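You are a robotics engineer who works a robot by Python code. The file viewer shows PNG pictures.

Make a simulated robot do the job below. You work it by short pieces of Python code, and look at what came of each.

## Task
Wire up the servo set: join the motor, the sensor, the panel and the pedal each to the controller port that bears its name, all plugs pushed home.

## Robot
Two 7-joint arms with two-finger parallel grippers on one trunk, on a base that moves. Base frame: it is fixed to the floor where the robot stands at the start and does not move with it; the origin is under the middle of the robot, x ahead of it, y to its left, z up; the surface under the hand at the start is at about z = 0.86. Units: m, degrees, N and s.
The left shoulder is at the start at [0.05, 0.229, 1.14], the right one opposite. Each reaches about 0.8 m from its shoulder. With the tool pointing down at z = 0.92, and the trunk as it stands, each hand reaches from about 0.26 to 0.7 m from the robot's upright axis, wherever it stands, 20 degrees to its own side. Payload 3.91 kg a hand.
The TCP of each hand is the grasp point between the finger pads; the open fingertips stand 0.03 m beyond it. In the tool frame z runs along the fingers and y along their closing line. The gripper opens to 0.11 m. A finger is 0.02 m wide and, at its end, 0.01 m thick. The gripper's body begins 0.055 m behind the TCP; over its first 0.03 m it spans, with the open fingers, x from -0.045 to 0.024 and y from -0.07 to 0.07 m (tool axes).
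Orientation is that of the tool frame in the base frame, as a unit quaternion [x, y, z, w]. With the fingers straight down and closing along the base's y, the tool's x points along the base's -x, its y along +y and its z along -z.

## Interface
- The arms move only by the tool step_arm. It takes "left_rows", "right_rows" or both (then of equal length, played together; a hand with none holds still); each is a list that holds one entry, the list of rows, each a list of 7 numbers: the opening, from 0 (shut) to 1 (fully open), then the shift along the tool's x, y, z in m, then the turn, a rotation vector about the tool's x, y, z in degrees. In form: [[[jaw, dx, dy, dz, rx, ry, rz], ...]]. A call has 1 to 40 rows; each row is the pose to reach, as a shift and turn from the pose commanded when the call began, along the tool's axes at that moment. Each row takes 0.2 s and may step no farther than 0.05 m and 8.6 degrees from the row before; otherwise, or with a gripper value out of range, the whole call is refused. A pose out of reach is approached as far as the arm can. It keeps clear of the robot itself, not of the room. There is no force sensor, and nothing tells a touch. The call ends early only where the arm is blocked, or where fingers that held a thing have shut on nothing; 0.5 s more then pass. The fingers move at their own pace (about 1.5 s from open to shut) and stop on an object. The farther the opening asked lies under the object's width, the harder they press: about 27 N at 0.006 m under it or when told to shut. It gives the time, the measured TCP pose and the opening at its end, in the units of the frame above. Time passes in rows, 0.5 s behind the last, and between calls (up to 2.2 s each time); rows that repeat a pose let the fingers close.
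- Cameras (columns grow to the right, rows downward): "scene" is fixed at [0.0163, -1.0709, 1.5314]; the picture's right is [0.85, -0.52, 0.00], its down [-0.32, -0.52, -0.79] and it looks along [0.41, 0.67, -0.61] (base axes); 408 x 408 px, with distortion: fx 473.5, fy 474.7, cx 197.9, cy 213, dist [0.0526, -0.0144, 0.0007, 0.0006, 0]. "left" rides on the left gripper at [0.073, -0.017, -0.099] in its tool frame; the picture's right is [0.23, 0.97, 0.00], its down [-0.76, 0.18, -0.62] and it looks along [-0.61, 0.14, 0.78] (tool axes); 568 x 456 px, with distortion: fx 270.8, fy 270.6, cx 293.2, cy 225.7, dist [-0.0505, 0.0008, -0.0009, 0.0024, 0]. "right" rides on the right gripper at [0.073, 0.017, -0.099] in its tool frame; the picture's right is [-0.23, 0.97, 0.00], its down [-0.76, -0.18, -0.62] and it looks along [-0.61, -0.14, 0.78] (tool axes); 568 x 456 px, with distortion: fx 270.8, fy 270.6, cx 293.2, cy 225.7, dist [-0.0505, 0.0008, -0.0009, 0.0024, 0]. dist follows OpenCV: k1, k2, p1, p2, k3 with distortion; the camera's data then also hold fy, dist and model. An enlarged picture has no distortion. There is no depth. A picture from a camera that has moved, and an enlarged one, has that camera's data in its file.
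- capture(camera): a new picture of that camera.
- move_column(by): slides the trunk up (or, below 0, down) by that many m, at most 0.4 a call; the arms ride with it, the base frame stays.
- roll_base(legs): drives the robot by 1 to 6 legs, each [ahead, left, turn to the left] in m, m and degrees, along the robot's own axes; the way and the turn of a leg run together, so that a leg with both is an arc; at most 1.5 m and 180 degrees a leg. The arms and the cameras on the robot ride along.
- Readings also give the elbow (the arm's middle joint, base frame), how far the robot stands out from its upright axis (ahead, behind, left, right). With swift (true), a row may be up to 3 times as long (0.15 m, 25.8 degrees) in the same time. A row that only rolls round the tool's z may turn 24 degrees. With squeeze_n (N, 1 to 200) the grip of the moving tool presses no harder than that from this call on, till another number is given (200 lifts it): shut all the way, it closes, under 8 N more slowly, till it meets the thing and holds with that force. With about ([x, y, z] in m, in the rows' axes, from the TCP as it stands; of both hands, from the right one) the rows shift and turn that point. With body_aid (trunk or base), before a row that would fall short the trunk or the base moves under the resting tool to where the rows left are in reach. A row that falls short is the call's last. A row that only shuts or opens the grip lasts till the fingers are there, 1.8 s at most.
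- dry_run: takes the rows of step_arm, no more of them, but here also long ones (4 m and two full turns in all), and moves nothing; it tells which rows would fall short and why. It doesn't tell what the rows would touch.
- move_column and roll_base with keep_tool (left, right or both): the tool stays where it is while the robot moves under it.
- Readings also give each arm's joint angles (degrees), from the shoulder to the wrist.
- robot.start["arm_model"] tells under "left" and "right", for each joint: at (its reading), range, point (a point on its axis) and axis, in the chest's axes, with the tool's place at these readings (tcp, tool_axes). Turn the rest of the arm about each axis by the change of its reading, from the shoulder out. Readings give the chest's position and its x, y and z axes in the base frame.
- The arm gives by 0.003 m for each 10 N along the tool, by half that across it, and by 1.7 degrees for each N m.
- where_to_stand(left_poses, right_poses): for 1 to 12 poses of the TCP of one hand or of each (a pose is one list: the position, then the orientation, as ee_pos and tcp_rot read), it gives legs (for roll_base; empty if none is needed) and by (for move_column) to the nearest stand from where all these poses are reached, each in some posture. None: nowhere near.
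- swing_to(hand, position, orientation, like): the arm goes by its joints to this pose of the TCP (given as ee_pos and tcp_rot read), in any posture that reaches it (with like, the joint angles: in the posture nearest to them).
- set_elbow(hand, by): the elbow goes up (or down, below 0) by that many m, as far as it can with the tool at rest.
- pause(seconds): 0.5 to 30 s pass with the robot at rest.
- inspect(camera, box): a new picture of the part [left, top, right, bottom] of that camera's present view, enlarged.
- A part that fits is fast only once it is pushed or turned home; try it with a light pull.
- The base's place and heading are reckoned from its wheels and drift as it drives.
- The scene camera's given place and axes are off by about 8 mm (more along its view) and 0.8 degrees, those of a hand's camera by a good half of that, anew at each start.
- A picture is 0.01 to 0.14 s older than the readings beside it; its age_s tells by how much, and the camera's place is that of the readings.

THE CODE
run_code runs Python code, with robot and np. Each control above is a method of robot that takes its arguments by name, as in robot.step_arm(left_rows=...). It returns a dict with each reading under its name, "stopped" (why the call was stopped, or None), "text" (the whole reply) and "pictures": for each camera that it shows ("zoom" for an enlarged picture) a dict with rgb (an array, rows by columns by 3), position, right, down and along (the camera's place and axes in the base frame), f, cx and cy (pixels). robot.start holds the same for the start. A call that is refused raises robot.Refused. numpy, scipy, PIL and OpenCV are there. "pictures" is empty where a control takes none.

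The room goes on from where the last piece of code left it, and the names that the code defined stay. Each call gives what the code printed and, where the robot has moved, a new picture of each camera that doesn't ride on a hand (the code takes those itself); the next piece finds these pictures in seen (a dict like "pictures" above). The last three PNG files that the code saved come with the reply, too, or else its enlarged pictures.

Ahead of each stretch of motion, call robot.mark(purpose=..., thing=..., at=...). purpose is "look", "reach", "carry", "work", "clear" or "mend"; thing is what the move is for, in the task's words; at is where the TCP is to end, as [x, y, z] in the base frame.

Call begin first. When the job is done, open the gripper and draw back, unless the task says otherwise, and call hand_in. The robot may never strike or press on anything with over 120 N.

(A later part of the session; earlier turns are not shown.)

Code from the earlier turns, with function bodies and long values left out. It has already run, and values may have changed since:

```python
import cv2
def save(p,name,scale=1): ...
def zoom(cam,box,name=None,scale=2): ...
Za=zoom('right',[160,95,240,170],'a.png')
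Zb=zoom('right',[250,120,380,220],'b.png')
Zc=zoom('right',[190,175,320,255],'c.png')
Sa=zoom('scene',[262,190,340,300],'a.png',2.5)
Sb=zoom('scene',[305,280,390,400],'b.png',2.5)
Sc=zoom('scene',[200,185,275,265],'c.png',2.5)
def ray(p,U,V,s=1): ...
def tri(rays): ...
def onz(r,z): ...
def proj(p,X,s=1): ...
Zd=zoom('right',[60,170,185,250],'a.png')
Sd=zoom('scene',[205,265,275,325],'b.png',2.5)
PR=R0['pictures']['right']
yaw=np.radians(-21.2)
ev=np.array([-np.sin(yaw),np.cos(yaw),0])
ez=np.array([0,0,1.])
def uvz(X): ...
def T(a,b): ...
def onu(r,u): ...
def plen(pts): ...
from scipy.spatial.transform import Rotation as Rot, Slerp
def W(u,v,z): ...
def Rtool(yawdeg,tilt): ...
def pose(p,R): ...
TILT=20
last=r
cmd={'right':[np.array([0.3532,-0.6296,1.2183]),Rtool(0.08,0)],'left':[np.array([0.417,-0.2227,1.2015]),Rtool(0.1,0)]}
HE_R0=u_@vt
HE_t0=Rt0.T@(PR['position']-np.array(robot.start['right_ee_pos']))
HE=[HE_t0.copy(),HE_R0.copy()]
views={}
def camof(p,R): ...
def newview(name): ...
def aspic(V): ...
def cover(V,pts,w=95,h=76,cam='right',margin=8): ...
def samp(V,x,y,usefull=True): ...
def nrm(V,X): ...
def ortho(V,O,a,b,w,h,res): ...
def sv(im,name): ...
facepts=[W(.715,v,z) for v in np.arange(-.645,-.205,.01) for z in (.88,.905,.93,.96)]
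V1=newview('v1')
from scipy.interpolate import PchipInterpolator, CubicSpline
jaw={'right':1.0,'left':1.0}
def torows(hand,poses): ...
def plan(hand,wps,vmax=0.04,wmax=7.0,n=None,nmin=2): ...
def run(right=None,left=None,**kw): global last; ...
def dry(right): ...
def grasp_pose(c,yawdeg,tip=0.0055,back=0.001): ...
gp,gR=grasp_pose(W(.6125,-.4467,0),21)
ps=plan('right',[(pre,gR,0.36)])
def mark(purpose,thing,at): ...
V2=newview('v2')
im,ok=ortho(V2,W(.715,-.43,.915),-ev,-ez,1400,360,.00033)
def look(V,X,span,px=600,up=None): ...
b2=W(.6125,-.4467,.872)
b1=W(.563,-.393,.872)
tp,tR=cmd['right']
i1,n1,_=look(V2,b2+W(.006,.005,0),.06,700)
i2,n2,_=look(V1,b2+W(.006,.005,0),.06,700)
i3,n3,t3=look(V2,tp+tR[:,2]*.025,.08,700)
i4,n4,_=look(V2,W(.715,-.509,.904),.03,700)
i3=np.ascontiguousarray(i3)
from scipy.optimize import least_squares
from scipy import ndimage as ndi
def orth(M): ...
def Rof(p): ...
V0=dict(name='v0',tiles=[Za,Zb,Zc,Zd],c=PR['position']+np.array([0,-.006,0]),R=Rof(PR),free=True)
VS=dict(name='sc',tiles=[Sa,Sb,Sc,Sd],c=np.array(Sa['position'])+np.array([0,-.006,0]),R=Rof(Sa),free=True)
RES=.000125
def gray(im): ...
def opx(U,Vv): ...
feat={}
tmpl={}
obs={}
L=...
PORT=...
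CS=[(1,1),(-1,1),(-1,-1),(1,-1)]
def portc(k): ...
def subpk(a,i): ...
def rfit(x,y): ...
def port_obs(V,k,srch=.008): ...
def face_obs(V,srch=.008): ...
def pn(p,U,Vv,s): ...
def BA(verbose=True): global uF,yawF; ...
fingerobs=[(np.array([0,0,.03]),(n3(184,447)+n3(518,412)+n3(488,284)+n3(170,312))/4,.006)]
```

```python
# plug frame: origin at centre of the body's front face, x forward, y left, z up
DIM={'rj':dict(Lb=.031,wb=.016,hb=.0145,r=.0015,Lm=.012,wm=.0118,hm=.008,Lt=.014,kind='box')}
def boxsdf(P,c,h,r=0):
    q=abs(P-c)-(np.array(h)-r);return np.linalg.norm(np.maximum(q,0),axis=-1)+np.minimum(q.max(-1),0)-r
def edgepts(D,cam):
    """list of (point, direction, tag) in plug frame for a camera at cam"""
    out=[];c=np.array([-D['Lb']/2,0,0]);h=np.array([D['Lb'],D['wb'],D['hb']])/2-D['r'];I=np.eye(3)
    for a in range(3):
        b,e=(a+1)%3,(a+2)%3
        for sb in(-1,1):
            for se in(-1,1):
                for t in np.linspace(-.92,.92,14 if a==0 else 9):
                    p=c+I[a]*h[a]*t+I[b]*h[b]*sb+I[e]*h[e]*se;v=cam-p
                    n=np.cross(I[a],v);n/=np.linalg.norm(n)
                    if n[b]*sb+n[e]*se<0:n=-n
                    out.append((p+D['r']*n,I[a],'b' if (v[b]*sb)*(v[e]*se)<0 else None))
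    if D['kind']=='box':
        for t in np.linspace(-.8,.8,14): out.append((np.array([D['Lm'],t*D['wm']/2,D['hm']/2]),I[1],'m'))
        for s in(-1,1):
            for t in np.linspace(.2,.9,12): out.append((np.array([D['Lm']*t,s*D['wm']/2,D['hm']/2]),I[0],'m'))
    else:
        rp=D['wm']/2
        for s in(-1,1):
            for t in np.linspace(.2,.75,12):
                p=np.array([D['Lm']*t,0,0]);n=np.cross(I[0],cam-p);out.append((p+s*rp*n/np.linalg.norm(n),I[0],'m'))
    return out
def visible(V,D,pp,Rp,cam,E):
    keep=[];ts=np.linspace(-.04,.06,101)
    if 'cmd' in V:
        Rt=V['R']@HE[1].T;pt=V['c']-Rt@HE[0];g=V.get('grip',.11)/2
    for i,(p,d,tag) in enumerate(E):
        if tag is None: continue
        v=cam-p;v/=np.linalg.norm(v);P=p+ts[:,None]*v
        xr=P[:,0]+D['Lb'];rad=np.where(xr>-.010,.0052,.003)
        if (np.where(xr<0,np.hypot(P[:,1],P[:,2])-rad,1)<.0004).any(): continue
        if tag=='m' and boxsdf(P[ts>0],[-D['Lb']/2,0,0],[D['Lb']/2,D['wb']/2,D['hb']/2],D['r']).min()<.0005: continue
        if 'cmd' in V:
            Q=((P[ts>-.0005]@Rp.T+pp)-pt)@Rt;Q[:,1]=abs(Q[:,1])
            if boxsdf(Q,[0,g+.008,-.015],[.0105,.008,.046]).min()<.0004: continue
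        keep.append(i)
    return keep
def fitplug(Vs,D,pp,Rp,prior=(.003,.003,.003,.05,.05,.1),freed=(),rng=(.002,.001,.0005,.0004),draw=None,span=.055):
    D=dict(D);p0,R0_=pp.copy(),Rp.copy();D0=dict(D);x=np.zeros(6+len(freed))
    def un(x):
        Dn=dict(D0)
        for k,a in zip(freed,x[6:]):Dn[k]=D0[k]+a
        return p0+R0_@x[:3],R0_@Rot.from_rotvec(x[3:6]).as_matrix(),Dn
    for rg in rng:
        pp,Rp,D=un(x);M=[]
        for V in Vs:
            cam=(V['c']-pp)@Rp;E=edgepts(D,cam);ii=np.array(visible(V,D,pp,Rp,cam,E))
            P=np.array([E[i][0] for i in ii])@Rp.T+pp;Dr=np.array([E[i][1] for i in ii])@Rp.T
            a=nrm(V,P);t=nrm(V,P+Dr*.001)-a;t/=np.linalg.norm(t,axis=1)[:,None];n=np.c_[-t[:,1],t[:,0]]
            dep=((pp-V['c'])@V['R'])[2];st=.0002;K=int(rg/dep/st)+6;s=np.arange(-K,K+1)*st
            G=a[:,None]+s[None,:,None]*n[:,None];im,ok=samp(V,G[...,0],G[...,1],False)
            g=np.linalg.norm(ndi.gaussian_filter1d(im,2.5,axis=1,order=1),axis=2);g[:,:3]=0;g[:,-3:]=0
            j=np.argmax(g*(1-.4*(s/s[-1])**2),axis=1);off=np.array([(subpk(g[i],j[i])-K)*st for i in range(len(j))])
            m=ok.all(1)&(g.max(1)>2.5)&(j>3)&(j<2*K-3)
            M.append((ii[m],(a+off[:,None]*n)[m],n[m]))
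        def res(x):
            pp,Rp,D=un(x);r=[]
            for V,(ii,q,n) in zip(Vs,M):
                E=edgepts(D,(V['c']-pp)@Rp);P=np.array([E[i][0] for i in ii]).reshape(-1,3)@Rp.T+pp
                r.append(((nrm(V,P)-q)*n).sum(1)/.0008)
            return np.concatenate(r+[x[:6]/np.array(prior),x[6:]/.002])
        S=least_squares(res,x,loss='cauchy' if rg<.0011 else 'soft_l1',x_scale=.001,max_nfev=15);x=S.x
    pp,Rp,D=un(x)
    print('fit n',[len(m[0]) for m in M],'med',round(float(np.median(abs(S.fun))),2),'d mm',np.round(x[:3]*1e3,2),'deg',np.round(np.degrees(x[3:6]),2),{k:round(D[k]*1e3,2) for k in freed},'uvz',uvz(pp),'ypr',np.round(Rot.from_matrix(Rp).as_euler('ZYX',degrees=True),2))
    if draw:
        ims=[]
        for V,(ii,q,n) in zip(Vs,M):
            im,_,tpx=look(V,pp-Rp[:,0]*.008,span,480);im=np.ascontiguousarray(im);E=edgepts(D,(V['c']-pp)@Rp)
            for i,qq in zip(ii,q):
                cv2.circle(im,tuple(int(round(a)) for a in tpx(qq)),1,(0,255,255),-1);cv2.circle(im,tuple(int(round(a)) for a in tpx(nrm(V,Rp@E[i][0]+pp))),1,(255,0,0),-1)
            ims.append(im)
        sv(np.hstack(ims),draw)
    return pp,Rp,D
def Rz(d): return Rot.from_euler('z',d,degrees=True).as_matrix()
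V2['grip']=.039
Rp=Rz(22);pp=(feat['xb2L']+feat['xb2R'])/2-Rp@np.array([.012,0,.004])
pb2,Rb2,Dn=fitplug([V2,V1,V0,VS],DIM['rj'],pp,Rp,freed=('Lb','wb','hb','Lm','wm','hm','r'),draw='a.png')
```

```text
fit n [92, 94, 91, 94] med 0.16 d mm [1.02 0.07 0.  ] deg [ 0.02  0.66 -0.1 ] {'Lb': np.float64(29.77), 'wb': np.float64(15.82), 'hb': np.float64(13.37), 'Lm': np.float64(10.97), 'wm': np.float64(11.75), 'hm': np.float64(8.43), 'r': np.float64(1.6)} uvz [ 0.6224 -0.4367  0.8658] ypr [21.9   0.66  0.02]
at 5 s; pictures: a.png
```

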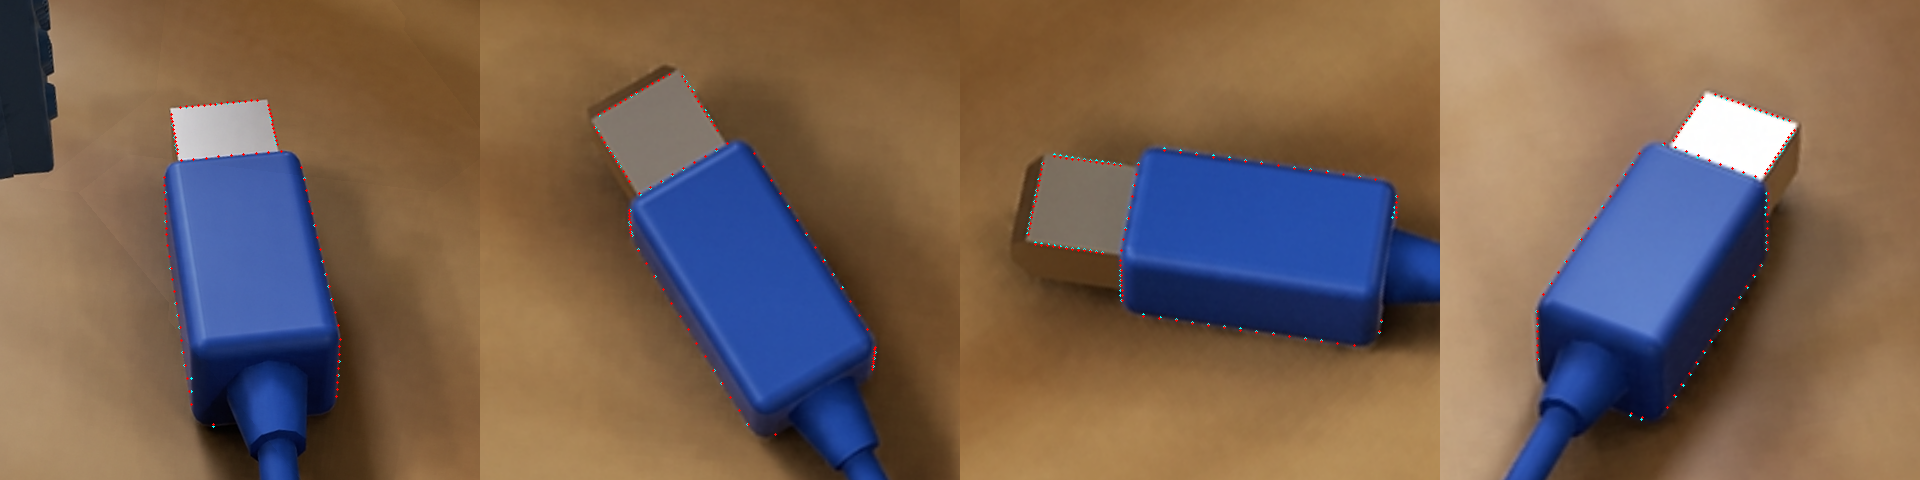

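```python
DIM['rj']=Dn; DIM['rj']['Lt']=.013; ZT=.8591
def tool_of(V): Rt=V['R']@HE[1].T;return V['c']-Rt@HE[0],Rt
def tocmd(V,p,R):
    pt,Rt=tool_of(V);return p+(V['cmd'][0]-pt),(V['cmd'][1]@Rt.T)@R
def yawof(R): return np.degrees(np.arctan2(R[1,0],R[0,0]))
def plugpts(pp,Rp,m=.004): return [pp+Rp@np.array([x,y,z]) for x in np.arange(-.032-m,.016+m,.004) for y in np.linspace(-.009-m,.009+m,7) for z in(-.008,0,.008)]
def view(name):
    V=newview(name);V['grip']=last['right_grip_width'];return V
gp,gR=grasp_pose(pb2-Rb2[:,0]*.015,yawof(Rb2),tip=.005,back=.001)
gp,gR=tocmd(V2,gp,gR)
mark('reach','blue cable plug for the pedal',gp)
ps=plan('right',[(gp,gR,.30)],vmax=.02)
run(ps+[(gp,gR,0.0)])
V3=view('v3');save(V3['full'],'r.png',1.5)
cover(V3,plugpts(pb2,Rb2));cover(V3,[p for k,p in feat.items() if k[0]!='x' and p[2]<.94],w=142,h=114,margin=20)
print(face_obs(V3));BA()
ph,Rh,_=fitplug([V3],DIM['rj'],pb2,Rb2,draw='a.png')
```

```text
right rows 5 stopped None err uvz mm [-0.3  1.  -0.2] rot [-0.09 -0.   -0.11] grip 0.0148 q [-7.0, 60.3, 15.8, 112.3, 67.7, -87.6, -9.1] elbow [0.0512, -0.7083, 0.9908] chest z 1.1407
[]
HE dt mm [ 2.6678  0.0579 -3.7878] dR [ 0.1019 -0.023  -0.2158] yaw -20.93510037548367 [0.7143 0.7141 0.7142]
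v1 rms 0.26 [ 0.2  0.6 -0.1] [0.05 0.02 0.02]
v2 rms 0.16 [-0.2 -0.6  0.1] [-0.05 -0.03 -0.02]
v0 rms 0.33 [ 0.5 -1.5  2.9] [-0.14  0.19  0.25]
sc rms 0.28 [-1.  -4.8 -6.5] [ 0.06 -0.25  0.4 ]
cS [ 0.7154 -0.2464  0.904 ] 
cM [ 0.7157 -0.304   0.904 ] [ 0.03 17.1   9.86]
cN [ 0.7159 -0.3617  0.904 ] [-0.02 12.95  9.04]
cD [ 0.7162 -0.4193  0.904 ] [-0.07 13.02  9.02]
nP [ 0.7165 -0.5119  0.904 ] [-0.   12.98  9.02]
dP [ 0.7171 -0.6214  0.8871] [-0.06 12.9   8.68]
fit n [36] med 0.11 d mm [-1.04 -0.32  0.84] deg [-0.33  0.51 -0.21] {} uvz [ 0.6218 -0.4376  0.8667] ypr [21.68  1.17 -0.32]
at 7 s; pictures: scene, r.png, a.png
```

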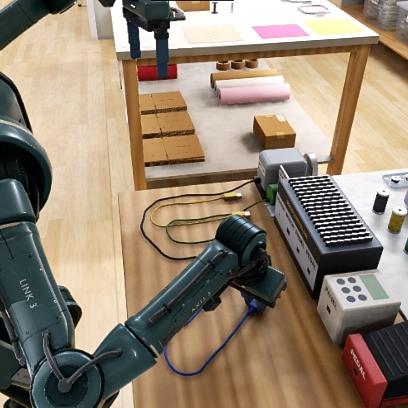

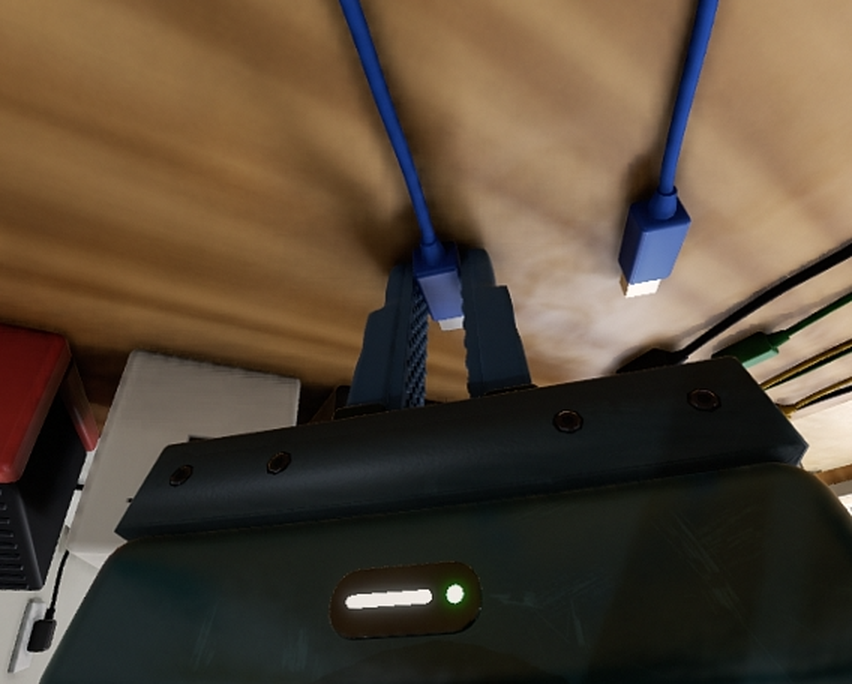

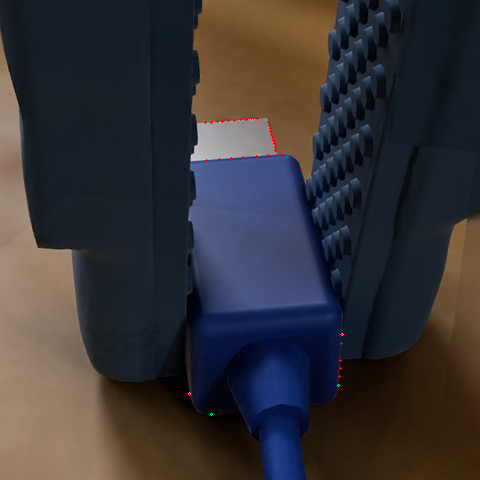

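```python
def visible(V,D,pp,Rp,cam,E):
    keep=[];ts=np.linspace(-.04,.06,101)
    if 'cmd' in V:
        pt,Rt=tool_of(V);g=max(V.get('grip',.11)/2,D['wb']/2)
    for i,(p,d,tag) in enumerate(E):
        if tag is None: continue
        v=cam-p;v/=np.linalg.norm(v);P=p+ts[:,None]*v
        xr=P[:,0]+D['Lb'];rad=np.where(xr>-.010,.0052,.003)
        if (np.where(xr<0,np.hypot(P[:,1],P[:,2])-rad,1)<.0004).any(): continue
        if tag=='m' and boxsdf(P[ts>0],[-D['Lb']/2,0,0],[D['Lb']/2,D['wb']/2,D['hb']/2],D['r']).min()<.0005: continue
        if 'cmd' in V:
            Q=((P[ts>-.0005]@Rp.T+pp)-pt)@Rt
            if boxsdf(Q,[0,g+.008,-.015],[.0105,.008,.046]).min()<.0008: continue
            if boxsdf(Q,[0,-g-.0095,-.015],[.0105,.008,.046]).min()<0: continue
        keep.append(i)
    return keep
pb1,Rb1,_=fitplug([V2,V1,V0,VS],DIM['rj'],W(.5718,-.3822,.8658),Rz(21.5),rng=(.003,.002,.001,.0005))
cover(V3,plugpts(pb1,Rb1))
q,_,_=fitplug([V3],DIM['rj'],pb1,Rb1,prior=(.003,.003,.003,.003,.003,.003));print('b1 offset in v3',uvz(q-pb1)*1e3)
ph,Rh,_=fitplug([V3],DIM['rj'],ph,Rh,rng=(.0006,.0004));print('b2 offset in v3',uvz(ph-pb2)*1e3)
def inhand(V,p,R):
    pt,Rt=tool_of(V);a,b=(p-pt)@Rt,Rt.T@R
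    print('in hand mm',np.round(a*1e3,2),'ypr',np.round(Rot.from_matrix(Rtool(0,TILT)@b).as_euler('ZYX',degrees=True),2));return a,b
G=inhand(V3,ph,Rh)
def nF(): return Rz(yawF)[:,0]
def tool_for(port,gap,G,dv=0,dz=0):
    """tool pose with the plug body's front face 'gap' before the port"""
    R=Rz(yawF)@G[1].T;return portc(port)-gap*nF()+dv*Rz(yawF)[:,1]+dz*ez-R@G[0],R
Gn=(G[0],Rtool(0,TILT).T)
p2,R2=tool_for('dP',.013+.013,Gn,dv=.005)
p0,R0_=cmd['right']
ps=plan('right',[(p0+W(0,-.012,.025),Rtool(17,TILT),0),(p2+W(-.025,.04,.01),Rtool(-14,TILT),0),(p2,R2,0)],vmax=.03)
mark('carry','blue cable plug to the pedal socket',tool_for('dP',0,Gn)[0])
run(ps)
def held_view(name,G,D,draw='a.png'):
    V=view(name);pt,Rt=tool_of(V)
    cover(V,plugpts(pt+Rt@G[0],Rt@G[1],m=.008));cover(V,[p for k,p in feat.items() if k[0]!='x' and p[2]<.94],w=142,h=114,margin=22)
    print(face_obs(V,.004));BA(False);pt,Rt=tool_of(V)
    print('tool - cmd',uvz(pt-V['cmd'][0])*1e3,'HE',(HE[0]-HE_t0)*1e3)
    p,R,_=fitplug([V],D,pt+Rt@G[0],Rt@G[1],prior=(.002,.001,.002,.01,.05,.01),rng=(.0012,.0006,.0004),draw=draw)
    return V,p,R,inhand(V,p,R)
def tiperr(port,p,R,D):
    e=(p+R[:,0]*D['Lt']-portc(port))@Rz(yawF);print('tip - port (in,left,up) mm',np.round(e*1e3,2),'ypr',np.round(Rot.from_matrix(Rz(yawF).T@R).as_euler('ZYX',degrees=True),2));return e
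V4,p,R,G4=held_view('v4',G,DIM['rj']);save(V4['full'],'r.png',1.5);tiperr('dP',p,R,DIM['rj'])
```

```text
fit n [92, 95, 92, 93] med 0.17 d mm [-0.32  0.24 -0.1 ] deg [-0.23  0.53  0.44] {} uvz [ 0.5714 -0.3822  0.8657] ypr [21.94  0.53 -0.23]
fit n [88] med 0.29 d mm [-0.28 -0.15  0.31] deg [0.05 0.04 0.24] {} uvz [ 0.5713 -0.3825  0.866 ] ypr [22.18  0.57 -0.18]
b1 offset in v3 [-0.097  -0.3003  0.31  ]
fit n [49] med 0.14 d mm [-0.35  0.06  0.22] deg [-0.14 -0.02 -0.08] {} uvz [ 0.6215 -0.4378  0.8669] ypr [21.6   1.16 -0.46]
b2 offset in v3 [-0.8239 -1.1335  1.0802]
in hand mm [-14.28   0.01  31.74] ypr [-0.41  1.16 -0.54]
right rows 12 stopped None err uvz mm [ 0.2 -0.2  0.9] rot [-0.11 -0.17 -0.15] grip 0.0148 q [-4.4, 63.4, 24.9, 90.2, 58.6, -88.1, 9.4] elbow [0.0601, -0.7174, 1.0057] chest z 1.1407
['nL21', 'dL27', 'nP0', 'nP1', 'nP2', 'nP3', 'dP0', 'dP1', 'dP2', 'dP3']
tool - cmd [0.3151 0.2716 0.4472] HE [ 3.3359  0.8341 -5.0691]
fit n [50] med 0.22 d mm [-0.4   0.3   0.18] deg [ 0.06 -0.1   0.28] {} uvz [ 0.691  -0.616   0.8878] ypr [-21.17   0.97  -0.48]
in hand mm [-13.97   0.32  31.43] ypr [-0.12  1.06 -0.47]
tip - port (in,left,up) mm [-11.54   6.94   0.34] ypr [ 0.01  0.97 -0.48]
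at 10 s; pictures: scene, a.png, r.png
```

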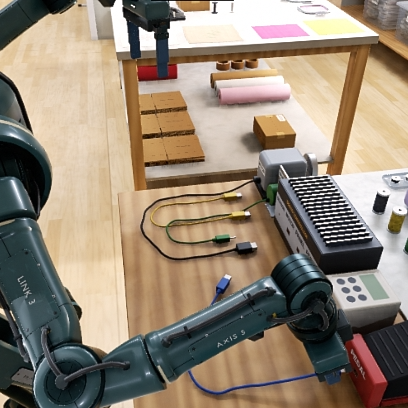

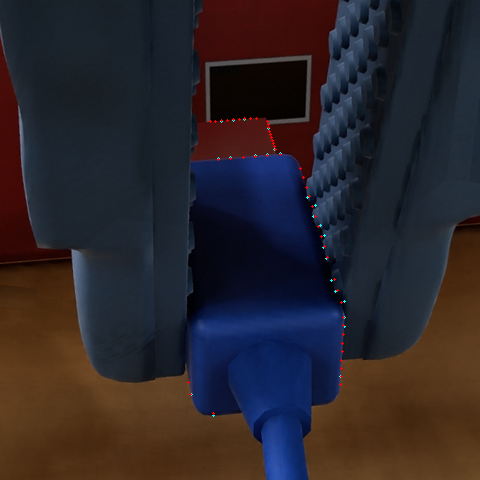

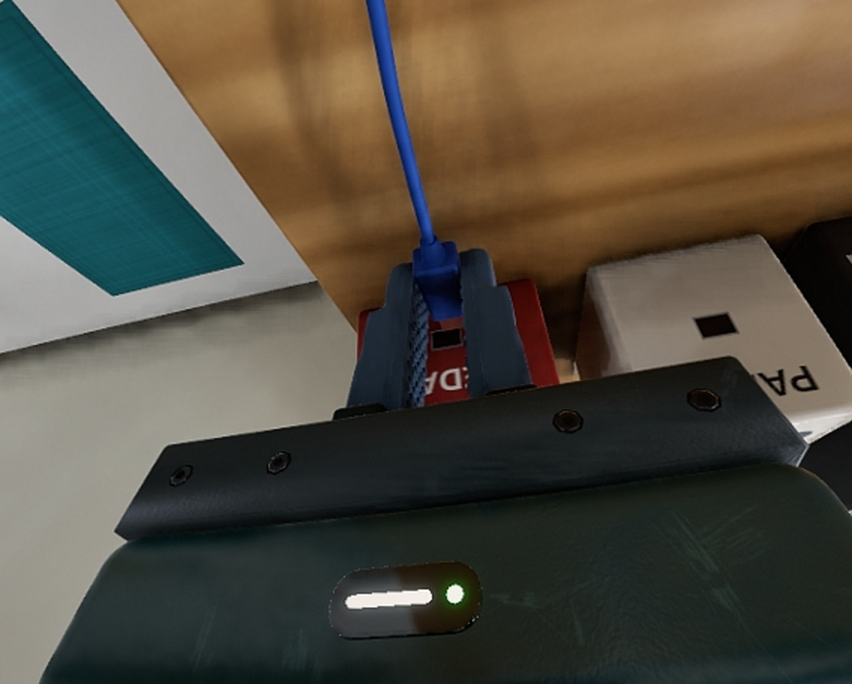

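```python
BA()
def scene_at(*Xs):
    V=dict(name='s',tiles=[],c=VS['c'],R=VS['R'])
    P=dict(seen['scene']) if 'scene' in seen else dict(robot.start['pictures']['scene']);P.update(position=VS['c'],right=VS['R'][:,0],down=VS['R'][:,1],along=VS['R'][:,2])
    for X in Xs:
        a=proj(P,X);l=int(np.clip(a[0]-34,0,340));t=int(np.clip(a[1]-34,0,340));V['tiles'].append(zoom('scene',[l,t,l+68,t+68]))
    return V
def overlay(V,p,R,D,span=.06,px=640,gain=1.):
    im,_,tpx=look(V,p,span,px);im=np.ascontiguousarray(255*(np.clip(im,0,255)/255)**(1/gain))
    for q,d,tag in edgepts(D,(V['c']-p)@R):
        if tag: cv2.circle(im,tuple(int(round(a)) for a in tpx(nrm(V,R@q+p))),1,(0,255,0),-1)
    return im
Vs=scene_at(p)
sv(np.hstack([overlay(Vs,p,R,DIM['rj'],gain=1.3),overlay(V4,p,R,DIM['rj'],span=.07,gain=1.8)]),'a.png')
```

```text
HE dt mm [ 3.3359  0.8341 -5.0691] dR [ 0.1719 -0.2085 -0.0198] yaw -21.18135608885779 [0.7155 0.7154 0.7153]
v1 rms 0.27 [ 0.   0.4 -0.1] [ 0.03 -0.    0.03]
v2 rms 0.15 [-0.3 -0.8 -0.2] [-0.09 -0.02 -0.02]
v0 rms 0.35 [ 0.  -0.4  4. ] [-0.19  0.22 -0.01]
sc rms 0.29 [-4.4 -5.8 -4.7] [ 0.05 -0.2   0.16]
v4 rms 0.16 [0.3 0.3 0.2] [ 0.05 -0.01 -0.03]
cS [ 0.7155 -0.2469  0.9039] 
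cM [ 0.7156 -0.3047  0.9039] [ 0.11 17.14  9.89]
cN [ 0.7156 -0.3625  0.9039] [ 0.03 12.98  9.07]
cD [ 0.7156 -0.4203  0.9039] [-0.02 13.05  9.05]
nP [ 0.7155 -0.5131  0.904 ] [ 0.03 13.04  9.06]
dP [ 0.7155 -0.6229  0.8872] [-0.01 13.02  8.61]
at 10 s; pictures: a.png
```

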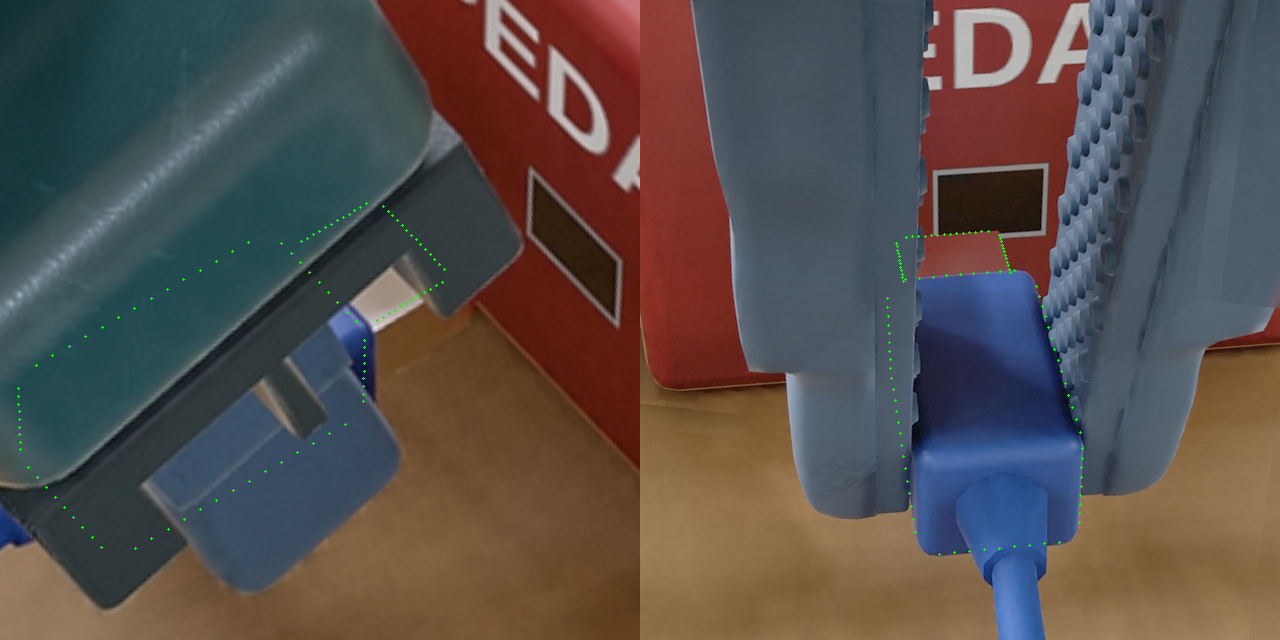

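```python
for k in ('Lb','wb','hb','Lm','wm','hm','r'): DIM['rj'][k]*=1.0115
D=DIM['rj']
p,R,_=fitplug([V4],D,V4['c']+(p-V4['c'])*1.0115,R,prior=(.002,.001,.002,.01,.05,.01),rng=(.0006,.0004))
G4=inhand(V4,p,R);tiperr('dP',p,R,D)
sv(overlay(Vs,p,R,D,gain=1.3,px=500),'b.png')
Rnom=Rtool(0,TILT).T
def blendG(G,D,w=.5):
    Rb=orth(w*G[1]+(1-w)*Rnom);tip=G[0]+G[1][:,0]*D['Lm'];return (tip-Rb[:,0]*D['Lm'],Rb)
Gu=blendG(G4,D)
a=tocmd(V4,*tool_for('dP',D['Lt']+.005,Gu));b=tocmd(V4,*tool_for('dP',D['Lt']+.0008,Gu))
mark('carry','blue cable plug to the pedal socket',b[0])
run(plan('right',[(*a,0),(*b,0)],vmax=.006))
V5,p,R,G5=held_view('v5',G4,D,None);tiperr('dP',p,R,D)
Vs=scene_at(p)
sv(np.hstack([overlay(Vs,p,R,D,gain=1.3),overlay(V5,p,R,D,span=.05,gain=1.8)]),'a.png')
```

```text
fit n [49] med 0.24 d mm [-0.48  0.09  0.31] deg [ 0.07  0.03 -0.05] {} uvz [ 0.692  -0.6161  0.887 ] ypr [-21.23   1.    -0.41]
in hand mm [-14.67   0.21  32.53] ypr [-0.18  1.09 -0.4 ]
tip - port (in,left,up) mm [-10.51   6.82  -0.46] ypr [-0.04  1.   -0.41]
right rows 3 stopped None err uvz mm [0.3 0.3 1.1] rot [ 0.19  0.03 -0.01] grip 0.0148 q [-2.2, 64.1, 23.2, 86.9, 59.3, -86.8, 7.4] elbow [0.0649, -0.7213, 1.0096] chest z 1.1407
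['nL22', 'dL27', 'nP0', 'nP1', 'nP2', 'nP3']
tool - cmd [-0.5914 -0.1907  0.1403] HE [ 3.4337  0.4982 -5.2313]
fit n [51] med 0.19 d mm [-0.42 -0.1   0.37] deg [0.14 0.15 0.05] {} uvz [ 0.7004 -0.6234  0.8873] ypr [-21.11   0.8    0.06]
in hand mm [-14.41   0.12  32.04] ypr [-0.13  1.24 -0.26]
tip - port (in,left,up) mm [-2.59 -0.52 -0.27] ypr [-0.    0.8   0.06]
at 11 s; pictures: scene, b.png, a.png
```

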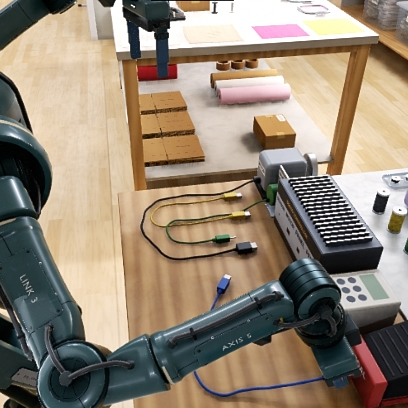

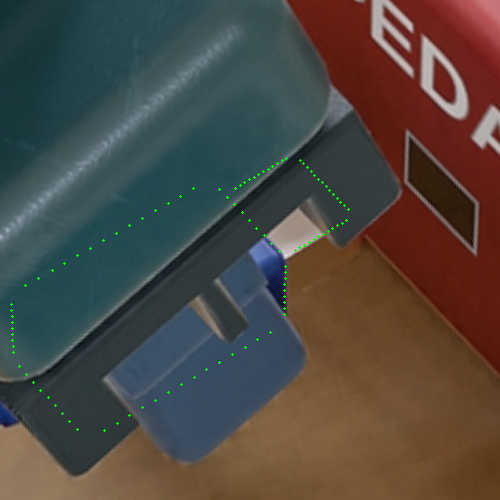

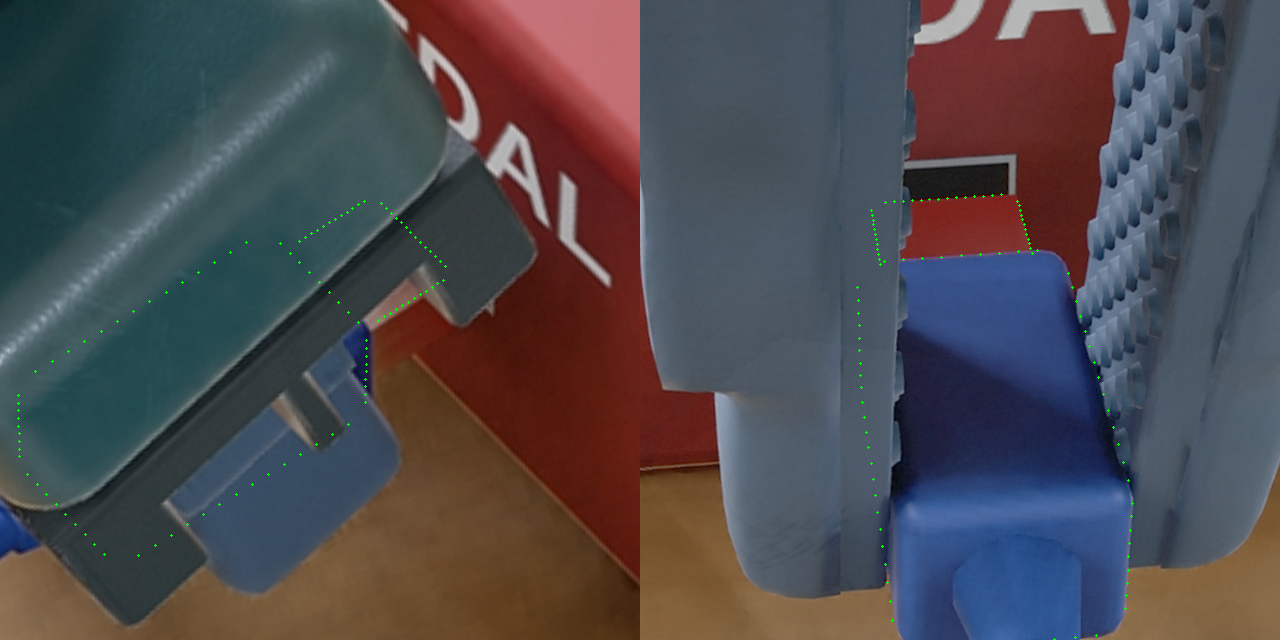

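```python
def push(e,D,over,thing,step=.004):
    F=Rz(yawF);p0,R0_=cmd['right'];tot=-e[0]+D['Lt']+over
    lat=-e[1]*F[:,1]-e[2]*ez
    d0=max(-e[0]-.0015,.0005)
    ds=list(np.linspace(d0,tot,int(np.ceil((tot-d0)/step))+1))
    ps=[(p0+lat+d*F[:,0],R0_,0) for d in ds]
    mark('work',thing,ps[-1][0]);run(ps)
push(np.array([-.0022,-.00055,-.0005]),D,.003,'blue cable plug into the pedal socket')
def pnp(V,keys=None):
    o=obs[V['name']];ks=[k for k in o if keys is None or k[0] in keys];c0,R0_=V['c'].copy(),V['R'].copy()
    if not ks: return
    F=np.array([feat[k] for k in ks]);n=np.array([o[k] for k in ks])
    def res(x):
        q=(F-c0-x[:3])@(Rot.from_rotvec(x[3:]).as_matrix()@R0_);return np.r_[((q[:,:2]/q[:,2:]-n)/.0004).ravel(),x[:3]/.003,x[3:]/.004]
    s=least_squares(res,np.zeros(6),x_scale=.001,loss='soft_l1');V['c']=c0+s.x[:3];V['R']=Rot.from_rotvec(s.x[3:]).as_matrix()@R0_
    print('pnp',len(ks),'rms',round(float(np.sqrt(np.mean(s.fun**2))),2),'rot',np.round(np.degrees(uvz(s.x[3:])),2))
def contact_view(name,port,G,D,keys=None,draw='a.png'):
    V=view(name);V['c'],V['R']=camof(V['cmd'][0],orth(V['cmd'][1]+2*V['read'][1]));pt,Rt=tool_of(V)
    cover(V,plugpts(pt+Rt@G[0],Rt@G[1],m=.008));cover(V,[p for k,p in feat.items() if k[0]!='x' and p[2]<.94],w=142,h=114,margin=22)
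    print(face_obs(V,.006));pnp(V,keys);pt,Rt=tool_of(V);V['obs']=obs.pop(name)
    print('tool - cmd',uvz(pt-V['cmd'][0])*1e3)
    p,R,_=fitplug([V],D,pt+Rt@G[0],Rt@G[1],prior=(.002,.001,.002,.01,.05,.01),rng=(.0015,.0006,.0004))
    Gn=inhand(V,p,R);e=(p-portc(port))@Rz(yawF);print('body front - port (in,left,up) mm',np.round(e*1e3,2))
    Vs=scene_at(p)
    if draw: sv(np.hstack([overlay(Vs,p,R,D,gain=1.3,px=560),overlay(V,p,R,D,span=.055,gain=1.8,px=560)]),draw)
    return V,p,R,Gn
V6,p,R,G6=contact_view('v6','dP',G4,D,keys='nc')
print({k:np.round((nrm(V6,feat[k])-n)*150,2) for k,n in V6['obs'].items() if k[0]=='d'})
```

```text
right rows 6 stopped None err uvz mm [-4.5 -1.3  1. ] rot [-0.03  0.56 -0.05] grip 0.0148 q [4.5, 65.5, 16.0, 82.7, 59.8, -86.1, 7.1] elbow [0.0794, -0.7233, 1.0191] chest z 1.1404
['nL22', 'nL23', 'dL27', 'nP0', 'nP1', 'nP2', 'nP3']
pnp 6 rms 0.39 rot [0.15 0.12 0.02]
tool - cmd [-4.1015  0.1381 -0.1174]
fit n [31] med 0.27 d mm [ 0.65 -1.1  -0.09] deg [ 0.   -2.07 -1.54] {} uvz [ 0.7159 -0.6235  0.8869] ypr [-22.71  -0.94  -0.06]
in hand mm [-15.24  -0.89  32.84] ypr [-1.71 -1.   -0.4 ]
body front - port (in,left,up) mm [-0.05 -0.64 -0.54]
{'dL27': array([-0.05,  0.1 ])}
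at 13 s; pictures: scene, a.png
```

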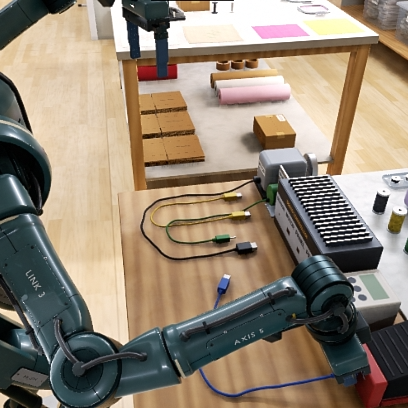

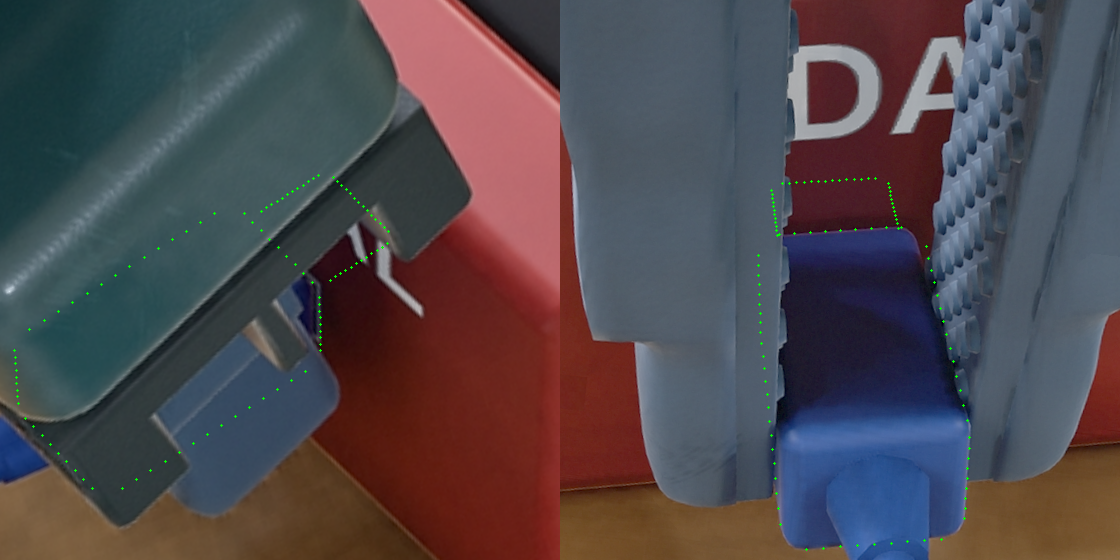

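```python
_vis=visible
NOMETAL=[False]
def visible(V,D,pp,Rp,cam,E):
    k=_vis(V,D,pp,Rp,cam,E);return [i for i in k if not(NOMETAL[0] and E[i][2]=='m')]
def refit(V,port,G,D):
    pt,Rt=tool_of(V);e0=(pt+Rt@G[0]-portc(port))@Rz(yawF);NOMETAL[0]=e0[0]>-.011
    p,R,_=fitplug([V],D,pt+Rt@G[0],Rt@G[1],prior=(.001,.0002,.001,.003,.03,.003),rng=(.001,.0005,.0004));NOMETAL[0]=False
    Gn=inhand(V,p,R);e=(p-portc(port))@Rz(yawF);print('body front - port (in,left,up) mm',np.round(e*1e3,2),'if no slip',np.round(e0*1e3,2));return p,R,Gn
def contact_view(name,port,G,D,keys=None,draw='a.png',prev=None):
    V=view(name);V['c'],V['R']=camof(V['cmd'][0],orth(V['cmd'][1]+2*V['read'][1]));pt,Rt=tool_of(V)
    cover(V,plugpts(pt+Rt@G[0],Rt@G[1],m=.008));cover(V,[p for k,p in feat.items() if k[0]!='x' and p[2]<.94],w=142,h=114,margin=22)
    face_obs(V,.006);pnp(V,keys);pt,Rt=tool_of(V);V['obs']=obs.pop(name)
    print('tool - cmd',uvz(pt-V['cmd'][0])*1e3)
    p,R,Gn=refit(V,port,G,D)
    V['sc']=scene_at(portc(port))
    ims=[]
    for U in ([prev] if prev else [])+[V]:
        ims+=[255*(np.clip(look(U['sc'],portc(port),.05,400)[0],0,255)/255)**.65,255*(np.clip(look(U,portc(port)-.008*nF(),.05,400)[0],0,255)/255)**.6]
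    if draw: sv(np.hstack(ims),draw)
    return V,p,R,Gn
refit(V6,'dP',G4,D)
def along(d,thing,n=2,purpose='work',j=0):
    p0,R0_=cmd['right'];ps=[(p0+nF()*d*(i+1)/n,R0_,j) for i in range(n)];mark(purpose,thing,ps[-1][0]);run(ps)
along(-.0053,'light pull on the blue plug in the pedal')
V7,p,R,G7=contact_view('v7','dP',G4,D,keys='ncd',prev=V6)
```

```text
fit n [27] med 0.17 d mm [ 0.05 -0.22  0.18] deg [ 0.01 -0.79  0.05] {} uvz [ 0.7153 -0.6226  0.8872] ypr [-21.12   0.35  -0.05]
in hand mm [-14.78  -0.    32.38] ypr [-0.13  0.3  -0.39]
body front - port (in,left,up) mm [-0.64  0.25 -0.26] if no slip [-0.69  0.47 -0.43]
right rows 2 stopped None err uvz mm [ 0.7 -1.3  0.6] rot [ 0.12 -0.12 -0.16] grip 0.0148 q [3.0, 65.2, 17.7, 83.6, 59.6, -85.6, 7.1] elbow [0.0789, -0.7218, 1.0169] chest z 1.14
pnp 7 rms 0.33 rot [0.01 0.05 0.14]
tool - cmd [ 1.4035  0.1056 -0.3195]
fit n [26] med 0.16 d mm [ 0.07 -0.22  0.17] deg [ 0.01 -0.8   0.04] {} uvz [ 0.7158 -0.6226  0.8872] ypr [-21.08  -0.19  -0.09]
in hand mm [-14.8   -0.01  32.4 ] ypr [-0.13  0.29 -0.39]
body front - port (in,left,up) mm [-0.18  0.21 -0.24] if no slip [-0.26  0.43 -0.41]
Traceback (most recent call last):
  File "code19", line 26, in <module>
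    V7,p,R,G7=contact_view('v7','dP',G4,D,keys='ncd',prev=V6)
              ~~~~~~~~~~~~^^^^^^^^^^^^^^^^^^^^^^^^^^^^^^^^^^^
  File "code19", line 19, in contact_view
    ims+=[255*(np.clip(look(U['sc'],portc(port),.05,400)[0],0,255)/255)**.65,255*(np.clip(look(U,portc(port)-.008*nF(),.05,400)[0],0,255)/255)**.6]
                            ~^^^^^^
KeyError: 'sc'
at 13 s; pictures: scene, 101_zoom.png, 102_zoom.png, 103_zoom.png
```

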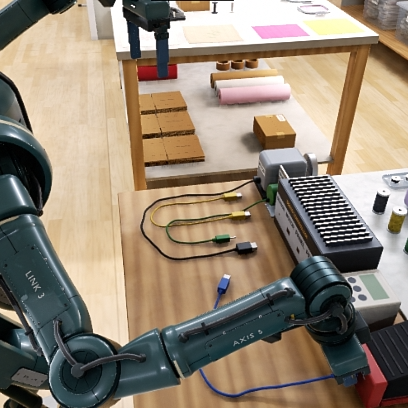

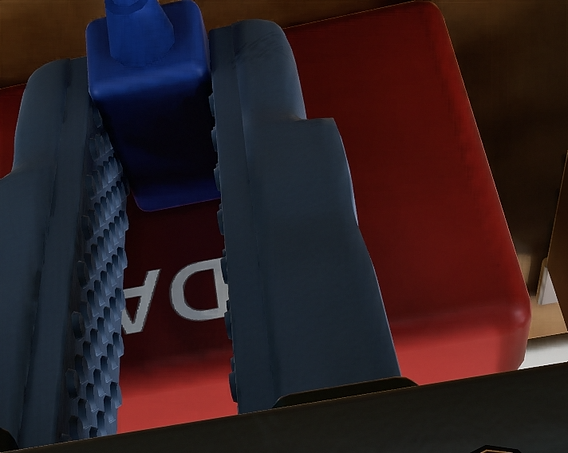

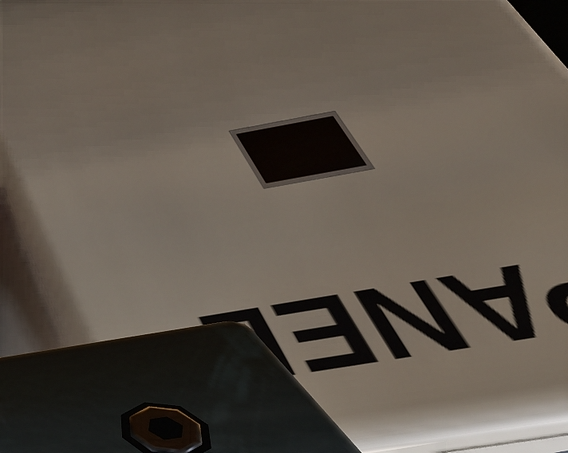

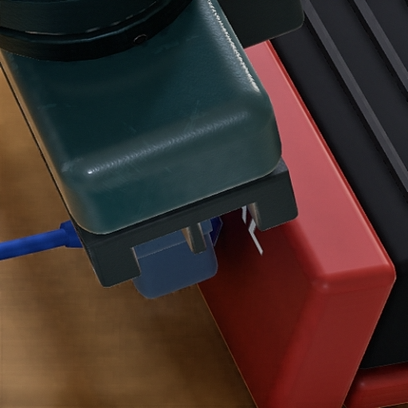

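```python
Vs=scene_at(pb1)
q,Rq,_=fitplug([Vs],D,pb1+W(0,-.001,0),Rb1,prior=(.01,.01,.0003,.01,.01,.5),rng=(.005,.003,.002,.001,.0006),draw='a.png',span=.08)
```

```text
fit n [95] med 0.06 d mm [ 0.2   3.16 -0.01] deg [ 0.05  0.17 16.81] {} uvz [ 0.5694 -0.3808  0.8657] ypr [38.75  0.73  0.01]
at 13 s; pictures: a.png
```

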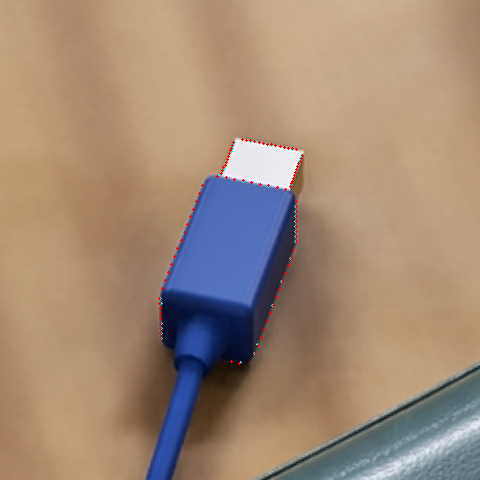

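```python
pb1,Rb1=q,Rq
gp,gR=grasp_pose(pb1-Rb1[:,0]*.015,yawof(Rb1),tip=.005,back=.000)
def release_and_reach(gp,gR,thing_rel,thing,jrel=.25,jopen=.30,close=True,stop_above=None,left=None,test=False,hi=.045):
    p0,R0_=cmd['right'];up=p0+W(-.016,0,.034)
    pre=gp-hi*gR[:,2]
    wps=[(up,R0_,jrel),(pre,gR,jopen)]+([] if stop_above else [(gp,gR,jopen)])
    j0=jaw['right'];jaw['right']=jrel;ps=plan('right',wps,vmax=.035);jaw['right']=j0
    if test: dry(ps);return ps
    mark('clear',thing_rel,p0);run([(p0,R0_,jrel)])
    if close and not stop_above: ps=ps+[(gp,gR,0.)]
    mark('reach',thing,gp)
    if left is not None:
        n=len(ps)-(1 if close and not stop_above else 0);lp=plan('left',left,n=n);lp+=[lp[-1]]*(len(ps)-n);run(ps,lp)
    else: run(ps)
ps=release_and_reach(gp,gR,'','',test=True)
print(np.array([np.r_[uvz(a[0]+.03*a[1][:,2]),yawof(a[1])%360-180] for a in ps]))
```

```text
every row is in reach
[[  0.6991  -0.623    0.886  -21.0588]
 [  0.6975  -0.6235   0.8905 -21.0588]
 [  0.6947  -0.624    0.8984 -21.0588]
 [  0.6906  -0.624    0.9088 -21.0588]
 [  0.6856  -0.6233   0.9176 -21.0588]
 [  0.6796  -0.6204   0.9186 -20.5899]
 [  0.6709  -0.6107   0.9184 -18.0272]
 [  0.66    -0.5953   0.9181 -13.61  ]
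 [  0.6474  -0.5753   0.9177  -7.7687]
 [  0.6336  -0.5521   0.917   -0.9338]
 [  0.6191  -0.527    0.9162   6.4647]
 [  0.6046  -0.5013   0.9152  13.997 ]
 [  0.5908  -0.4763   0.914   21.2341]
 [  0.5782  -0.4533   0.9126  27.7477]
 [  0.5675  -0.4336   0.911   33.11  ]
 [  0.5595  -0.4182   0.9091  36.8938]
 [  0.5548  -0.4085   0.907   38.6717]
 [  0.5539  -0.4035   0.9014  38.7527]
 [  0.5556  -0.3993   0.8899  38.7527]
 [  0.558   -0.3964   0.8787  38.7527]
 [  0.5601  -0.3947   0.8704  38.7527]
 [  0.5614  -0.394    0.8656  38.7527]
 [  0.5619  -0.3938   0.8641  38.7527]]
at 13 s; pictures: scene
```

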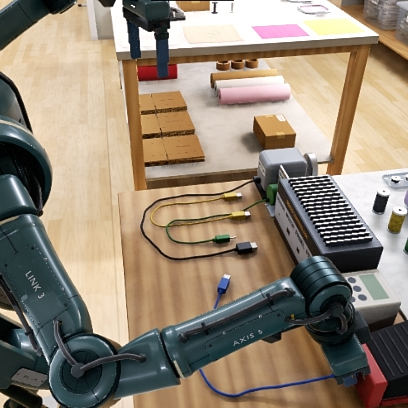

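```python
def plan(hand,wps,vmax=0.04,wmax=7.0,n=None,nmin=2):
    p0,R0_=cmd[hand]
    Q=np.array([np.r_[p0,0,0,0,jaw[hand]]]+[np.r_[p,Rot.from_matrix(R0_.T@R).as_rotvec(degrees=True),j] for p,R,j in wps])
    def met(Q): return np.maximum(np.maximum(np.linalg.norm(np.diff(Q[:,:3],axis=0),axis=1)/vmax,np.linalg.norm(np.diff(Q[:,3:6],axis=0),axis=1)/wmax),1e-6)
    s=np.r_[0,np.cumsum(met(Q)**0.6)];s/=s[-1];f=PchipInterpolator(s,Q)
    ss=np.linspace(0,1,400);a=np.r_[0,np.cumsum(met(f(ss)))];a=.6*a/a[-1]+.4*ss
    def tm(t,a=0.2):
        v=1/(1-a);return np.where(t<a,v*t*t/(2*a),np.where(t>1-a,1-v*(1-t)**2/(2*a),v*(t-a/2)))
    for N in ([n] if n else range(nmin,40)):
        q=f(np.interp(tm(np.arange(N+1)/N),a,ss));dq=np.diff(q,axis=0)
        if np.linalg.norm(dq[:,:3],axis=1).max()<=vmax*1.15 and np.linalg.norm(dq[:,3:6],axis=1).max()<=wmax*1.15: break
    return [(a[:3],R0_@Rot.from_rotvec(a[3:6],degrees=True).as_matrix(),float(np.clip(a[6],0,1))) for a in q[1:]]
release_and_reach(gp,gR,'blue plug in the pedal','blue cable plug for the PEDAL port')
def grip_view(name,pp,Rp,D):
    V=view(name);cover(V,plugpts(pp,Rp));pt,Rt=tool_of(V);a=(pp-pt)@Rt;a[1]=.0001
    print('expected',np.round((pp-pt)@Rt*1e3,2))
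    p,R,_=fitplug([V],D,pt+Rt@a,Rt@Rnom,prior=(.002,.0005,.002,.01,.05,.01),rng=(.002,.001,.0005,.0004),draw='a.png')
    return V,inhand(V,p,R)
V8,G=grip_view('v8',pb1,Rb1,D)
Vs=scene_at(portc('dP'));sv(look(Vs,portc('dP')-.012*nF(),.07,500)[0]*1.3,'b.png')
NOMETAL[0]=True;p,R,_=fitplug([Vs],D,portc('dP'),Rz(yawF),prior=(.003,.0003,.0003,.02,.02,.02));NOMETAL[0]=False
```

```text
right rows 1 stopped None err uvz mm [-0.4  1.   0.3] rot [ 0.12 -0.12 -0.16] grip 0.0281 q [2.8, 65.1, 17.8, 83.9, 59.5, -85.6, 7.3] elbow [0.077, -0.72, 1.0157] chest z 1.1401
right rows 16 stopped None err uvz mm [-1.4  0.5 -0.2] rot [-0.19 -0.04 -0.1 ] grip 0.015 q [-7.4, 58.4, 13.1, 121.7, 70.0, -90.1, -16.1] elbow [0.051, -0.7059, 0.9804] chest z 1.1401
expected [-14.63  -0.    33.66]
fit n [51] med 0.22 d mm [-0.21 -0.17  0.99] deg [-0.18  0.86 -0.53] {} uvz [ 0.5693 -0.381   0.8667] ypr [38.22  0.86 -0.19]
in hand mm [-14.78  -0.07  32.65] ypr [-0.53  0.86 -0.19]
fit n [54] med 0.09 d mm [ 0.13 -0.05 -0.03] deg [ 0.17 -0.25  0.25] {} uvz [ 0.7161 -0.6229  0.8874] ypr [-20.86  -0.25   0.17]
at 18 s; pictures: scene, a.png, b.png
```

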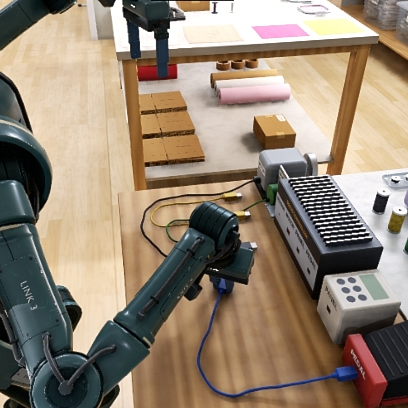

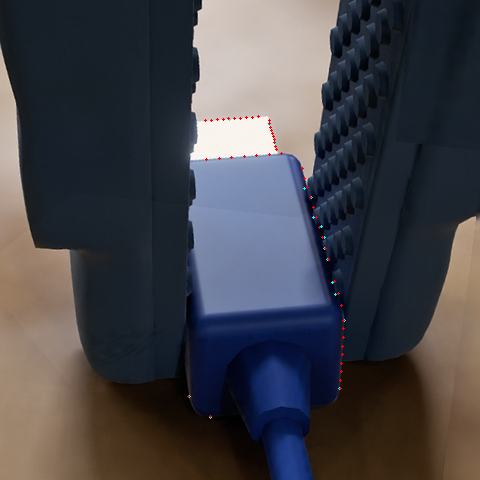

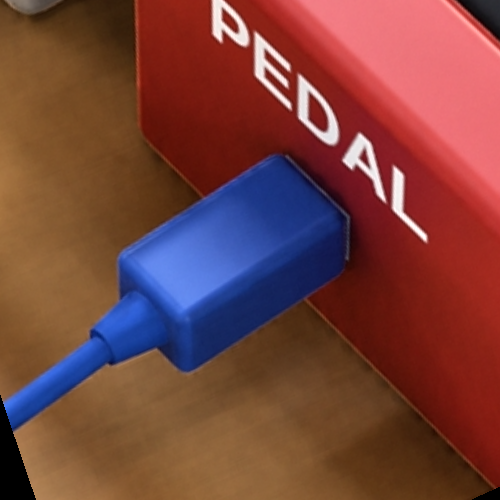

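```python
def carry(port,G,D,thing,gap=.004,via=None,test=False,vmax=.03):
    Gu=blendG(G,D);p2,R2=tool_for(port,D['Lt']+gap,Gu);p0,R0_=cmd['right']
    sl=Slerp([0,1],Rot.from_matrix([R0_,R2]))
    wps=via if via is not None else [(p0+np.array([0,0,.028])+.06*(p2-p0),sl(.08).as_matrix(),0)]
    wps=wps+[(p2-.018*nF()+.001*ez,R2,0),(p2,R2,0)]
    ps=plan('right',wps,vmax=vmax)
    if test: dry(ps);return ps
    mark('carry',thing,p2);run(ps)
def held_view(name,port,G,D):
    V=view(name);pt,Rt=tool_of(V)
    cover(V,plugpts(pt+Rt@G[0],Rt@G[1],m=.008));cover(V,[p for k,p in feat.items() if k[0]!='x' and p[2]<.94],w=142,h=114,margin=22)
    face_obs(V,.004)
    for k in list(obs[name]):
        if k[:2] in DONE: obs[name].pop(k)
    print(list(obs[name]));BA(False);pt,Rt=tool_of(V)
    print('max res',max(np.linalg.norm(nrm(V,feat[k])-n) for k,n in obs[name].items())/.0004,'tool - cmd',uvz(pt-V['cmd'][0])*1e3,'HE',(HE[0]-HE_t0)*1e3,yawF)
    p,R,_=fitplug([V],D,pt+Rt@G[0],Rt@G[1],prior=(.002,.001,.002,.01,.05,.01),rng=(.0012,.0006,.0004))
    Gn=inhand(V,p,R);e=tiperr(port,p,R,D)
    V['sc']=scene_at(p)
    sv(np.hstack([overlay(V['sc'],p,R,D,gain=1.3,px=560),overlay(V,p,R,D,span=.05,gain=1.6,px=560)]),'a.png')
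    return V,p,R,Gn,e
DONE={'dP'}
carry('cD',G,D,'blue cable plug to the PEDAL port')
V9,p,R,G9,e=held_view('v9','cD',G,D)
```

```text
right rows 13 stopped None err uvz mm [-0.4  0.6  1.3] rot [-0.04  0.17  0.24] grip 0.015 q [26.3, 53.6, -8.8, 104.9, 48.0, -100.8, 35.7] elbow [0.1508, -0.6844, 0.9834] chest z 1.1401
['cL3', 'cL4', 'cL5', 'cL13', 'nL21', 'nL22', 'nL23', 'nL24', 'dL25', 'dL26', 'dL27', 'dL28', 'cM0', 'cM1', 'cM2', 'cM3', 'cN0', 'cN1', 'cN2', 'cN3', 'nP0', 'nP1', 'nP2', 'nP3']
max res 0.7541410114527549 tool - cmd [-0.3217  0.1997  0.6665] HE [ 3.4074  0.483  -4.984 ] -21.192096803941933
fit n [47] med 0.18 d mm [ 0.32 -0.03 -0.24] deg [-0.02 -0.04  0.33] {} uvz [ 0.6987 -0.4199  0.9046] ypr [-20.81   0.47  -0.15]
in hand mm [-14.99  -0.1   32.99] ypr [-0.21  0.82 -0.2 ]
tip - port (in,left,up) mm [-4.53  0.45  0.63] ypr [ 0.38  0.47 -0.15]
at 21 s; pictures: scene, a.png
```

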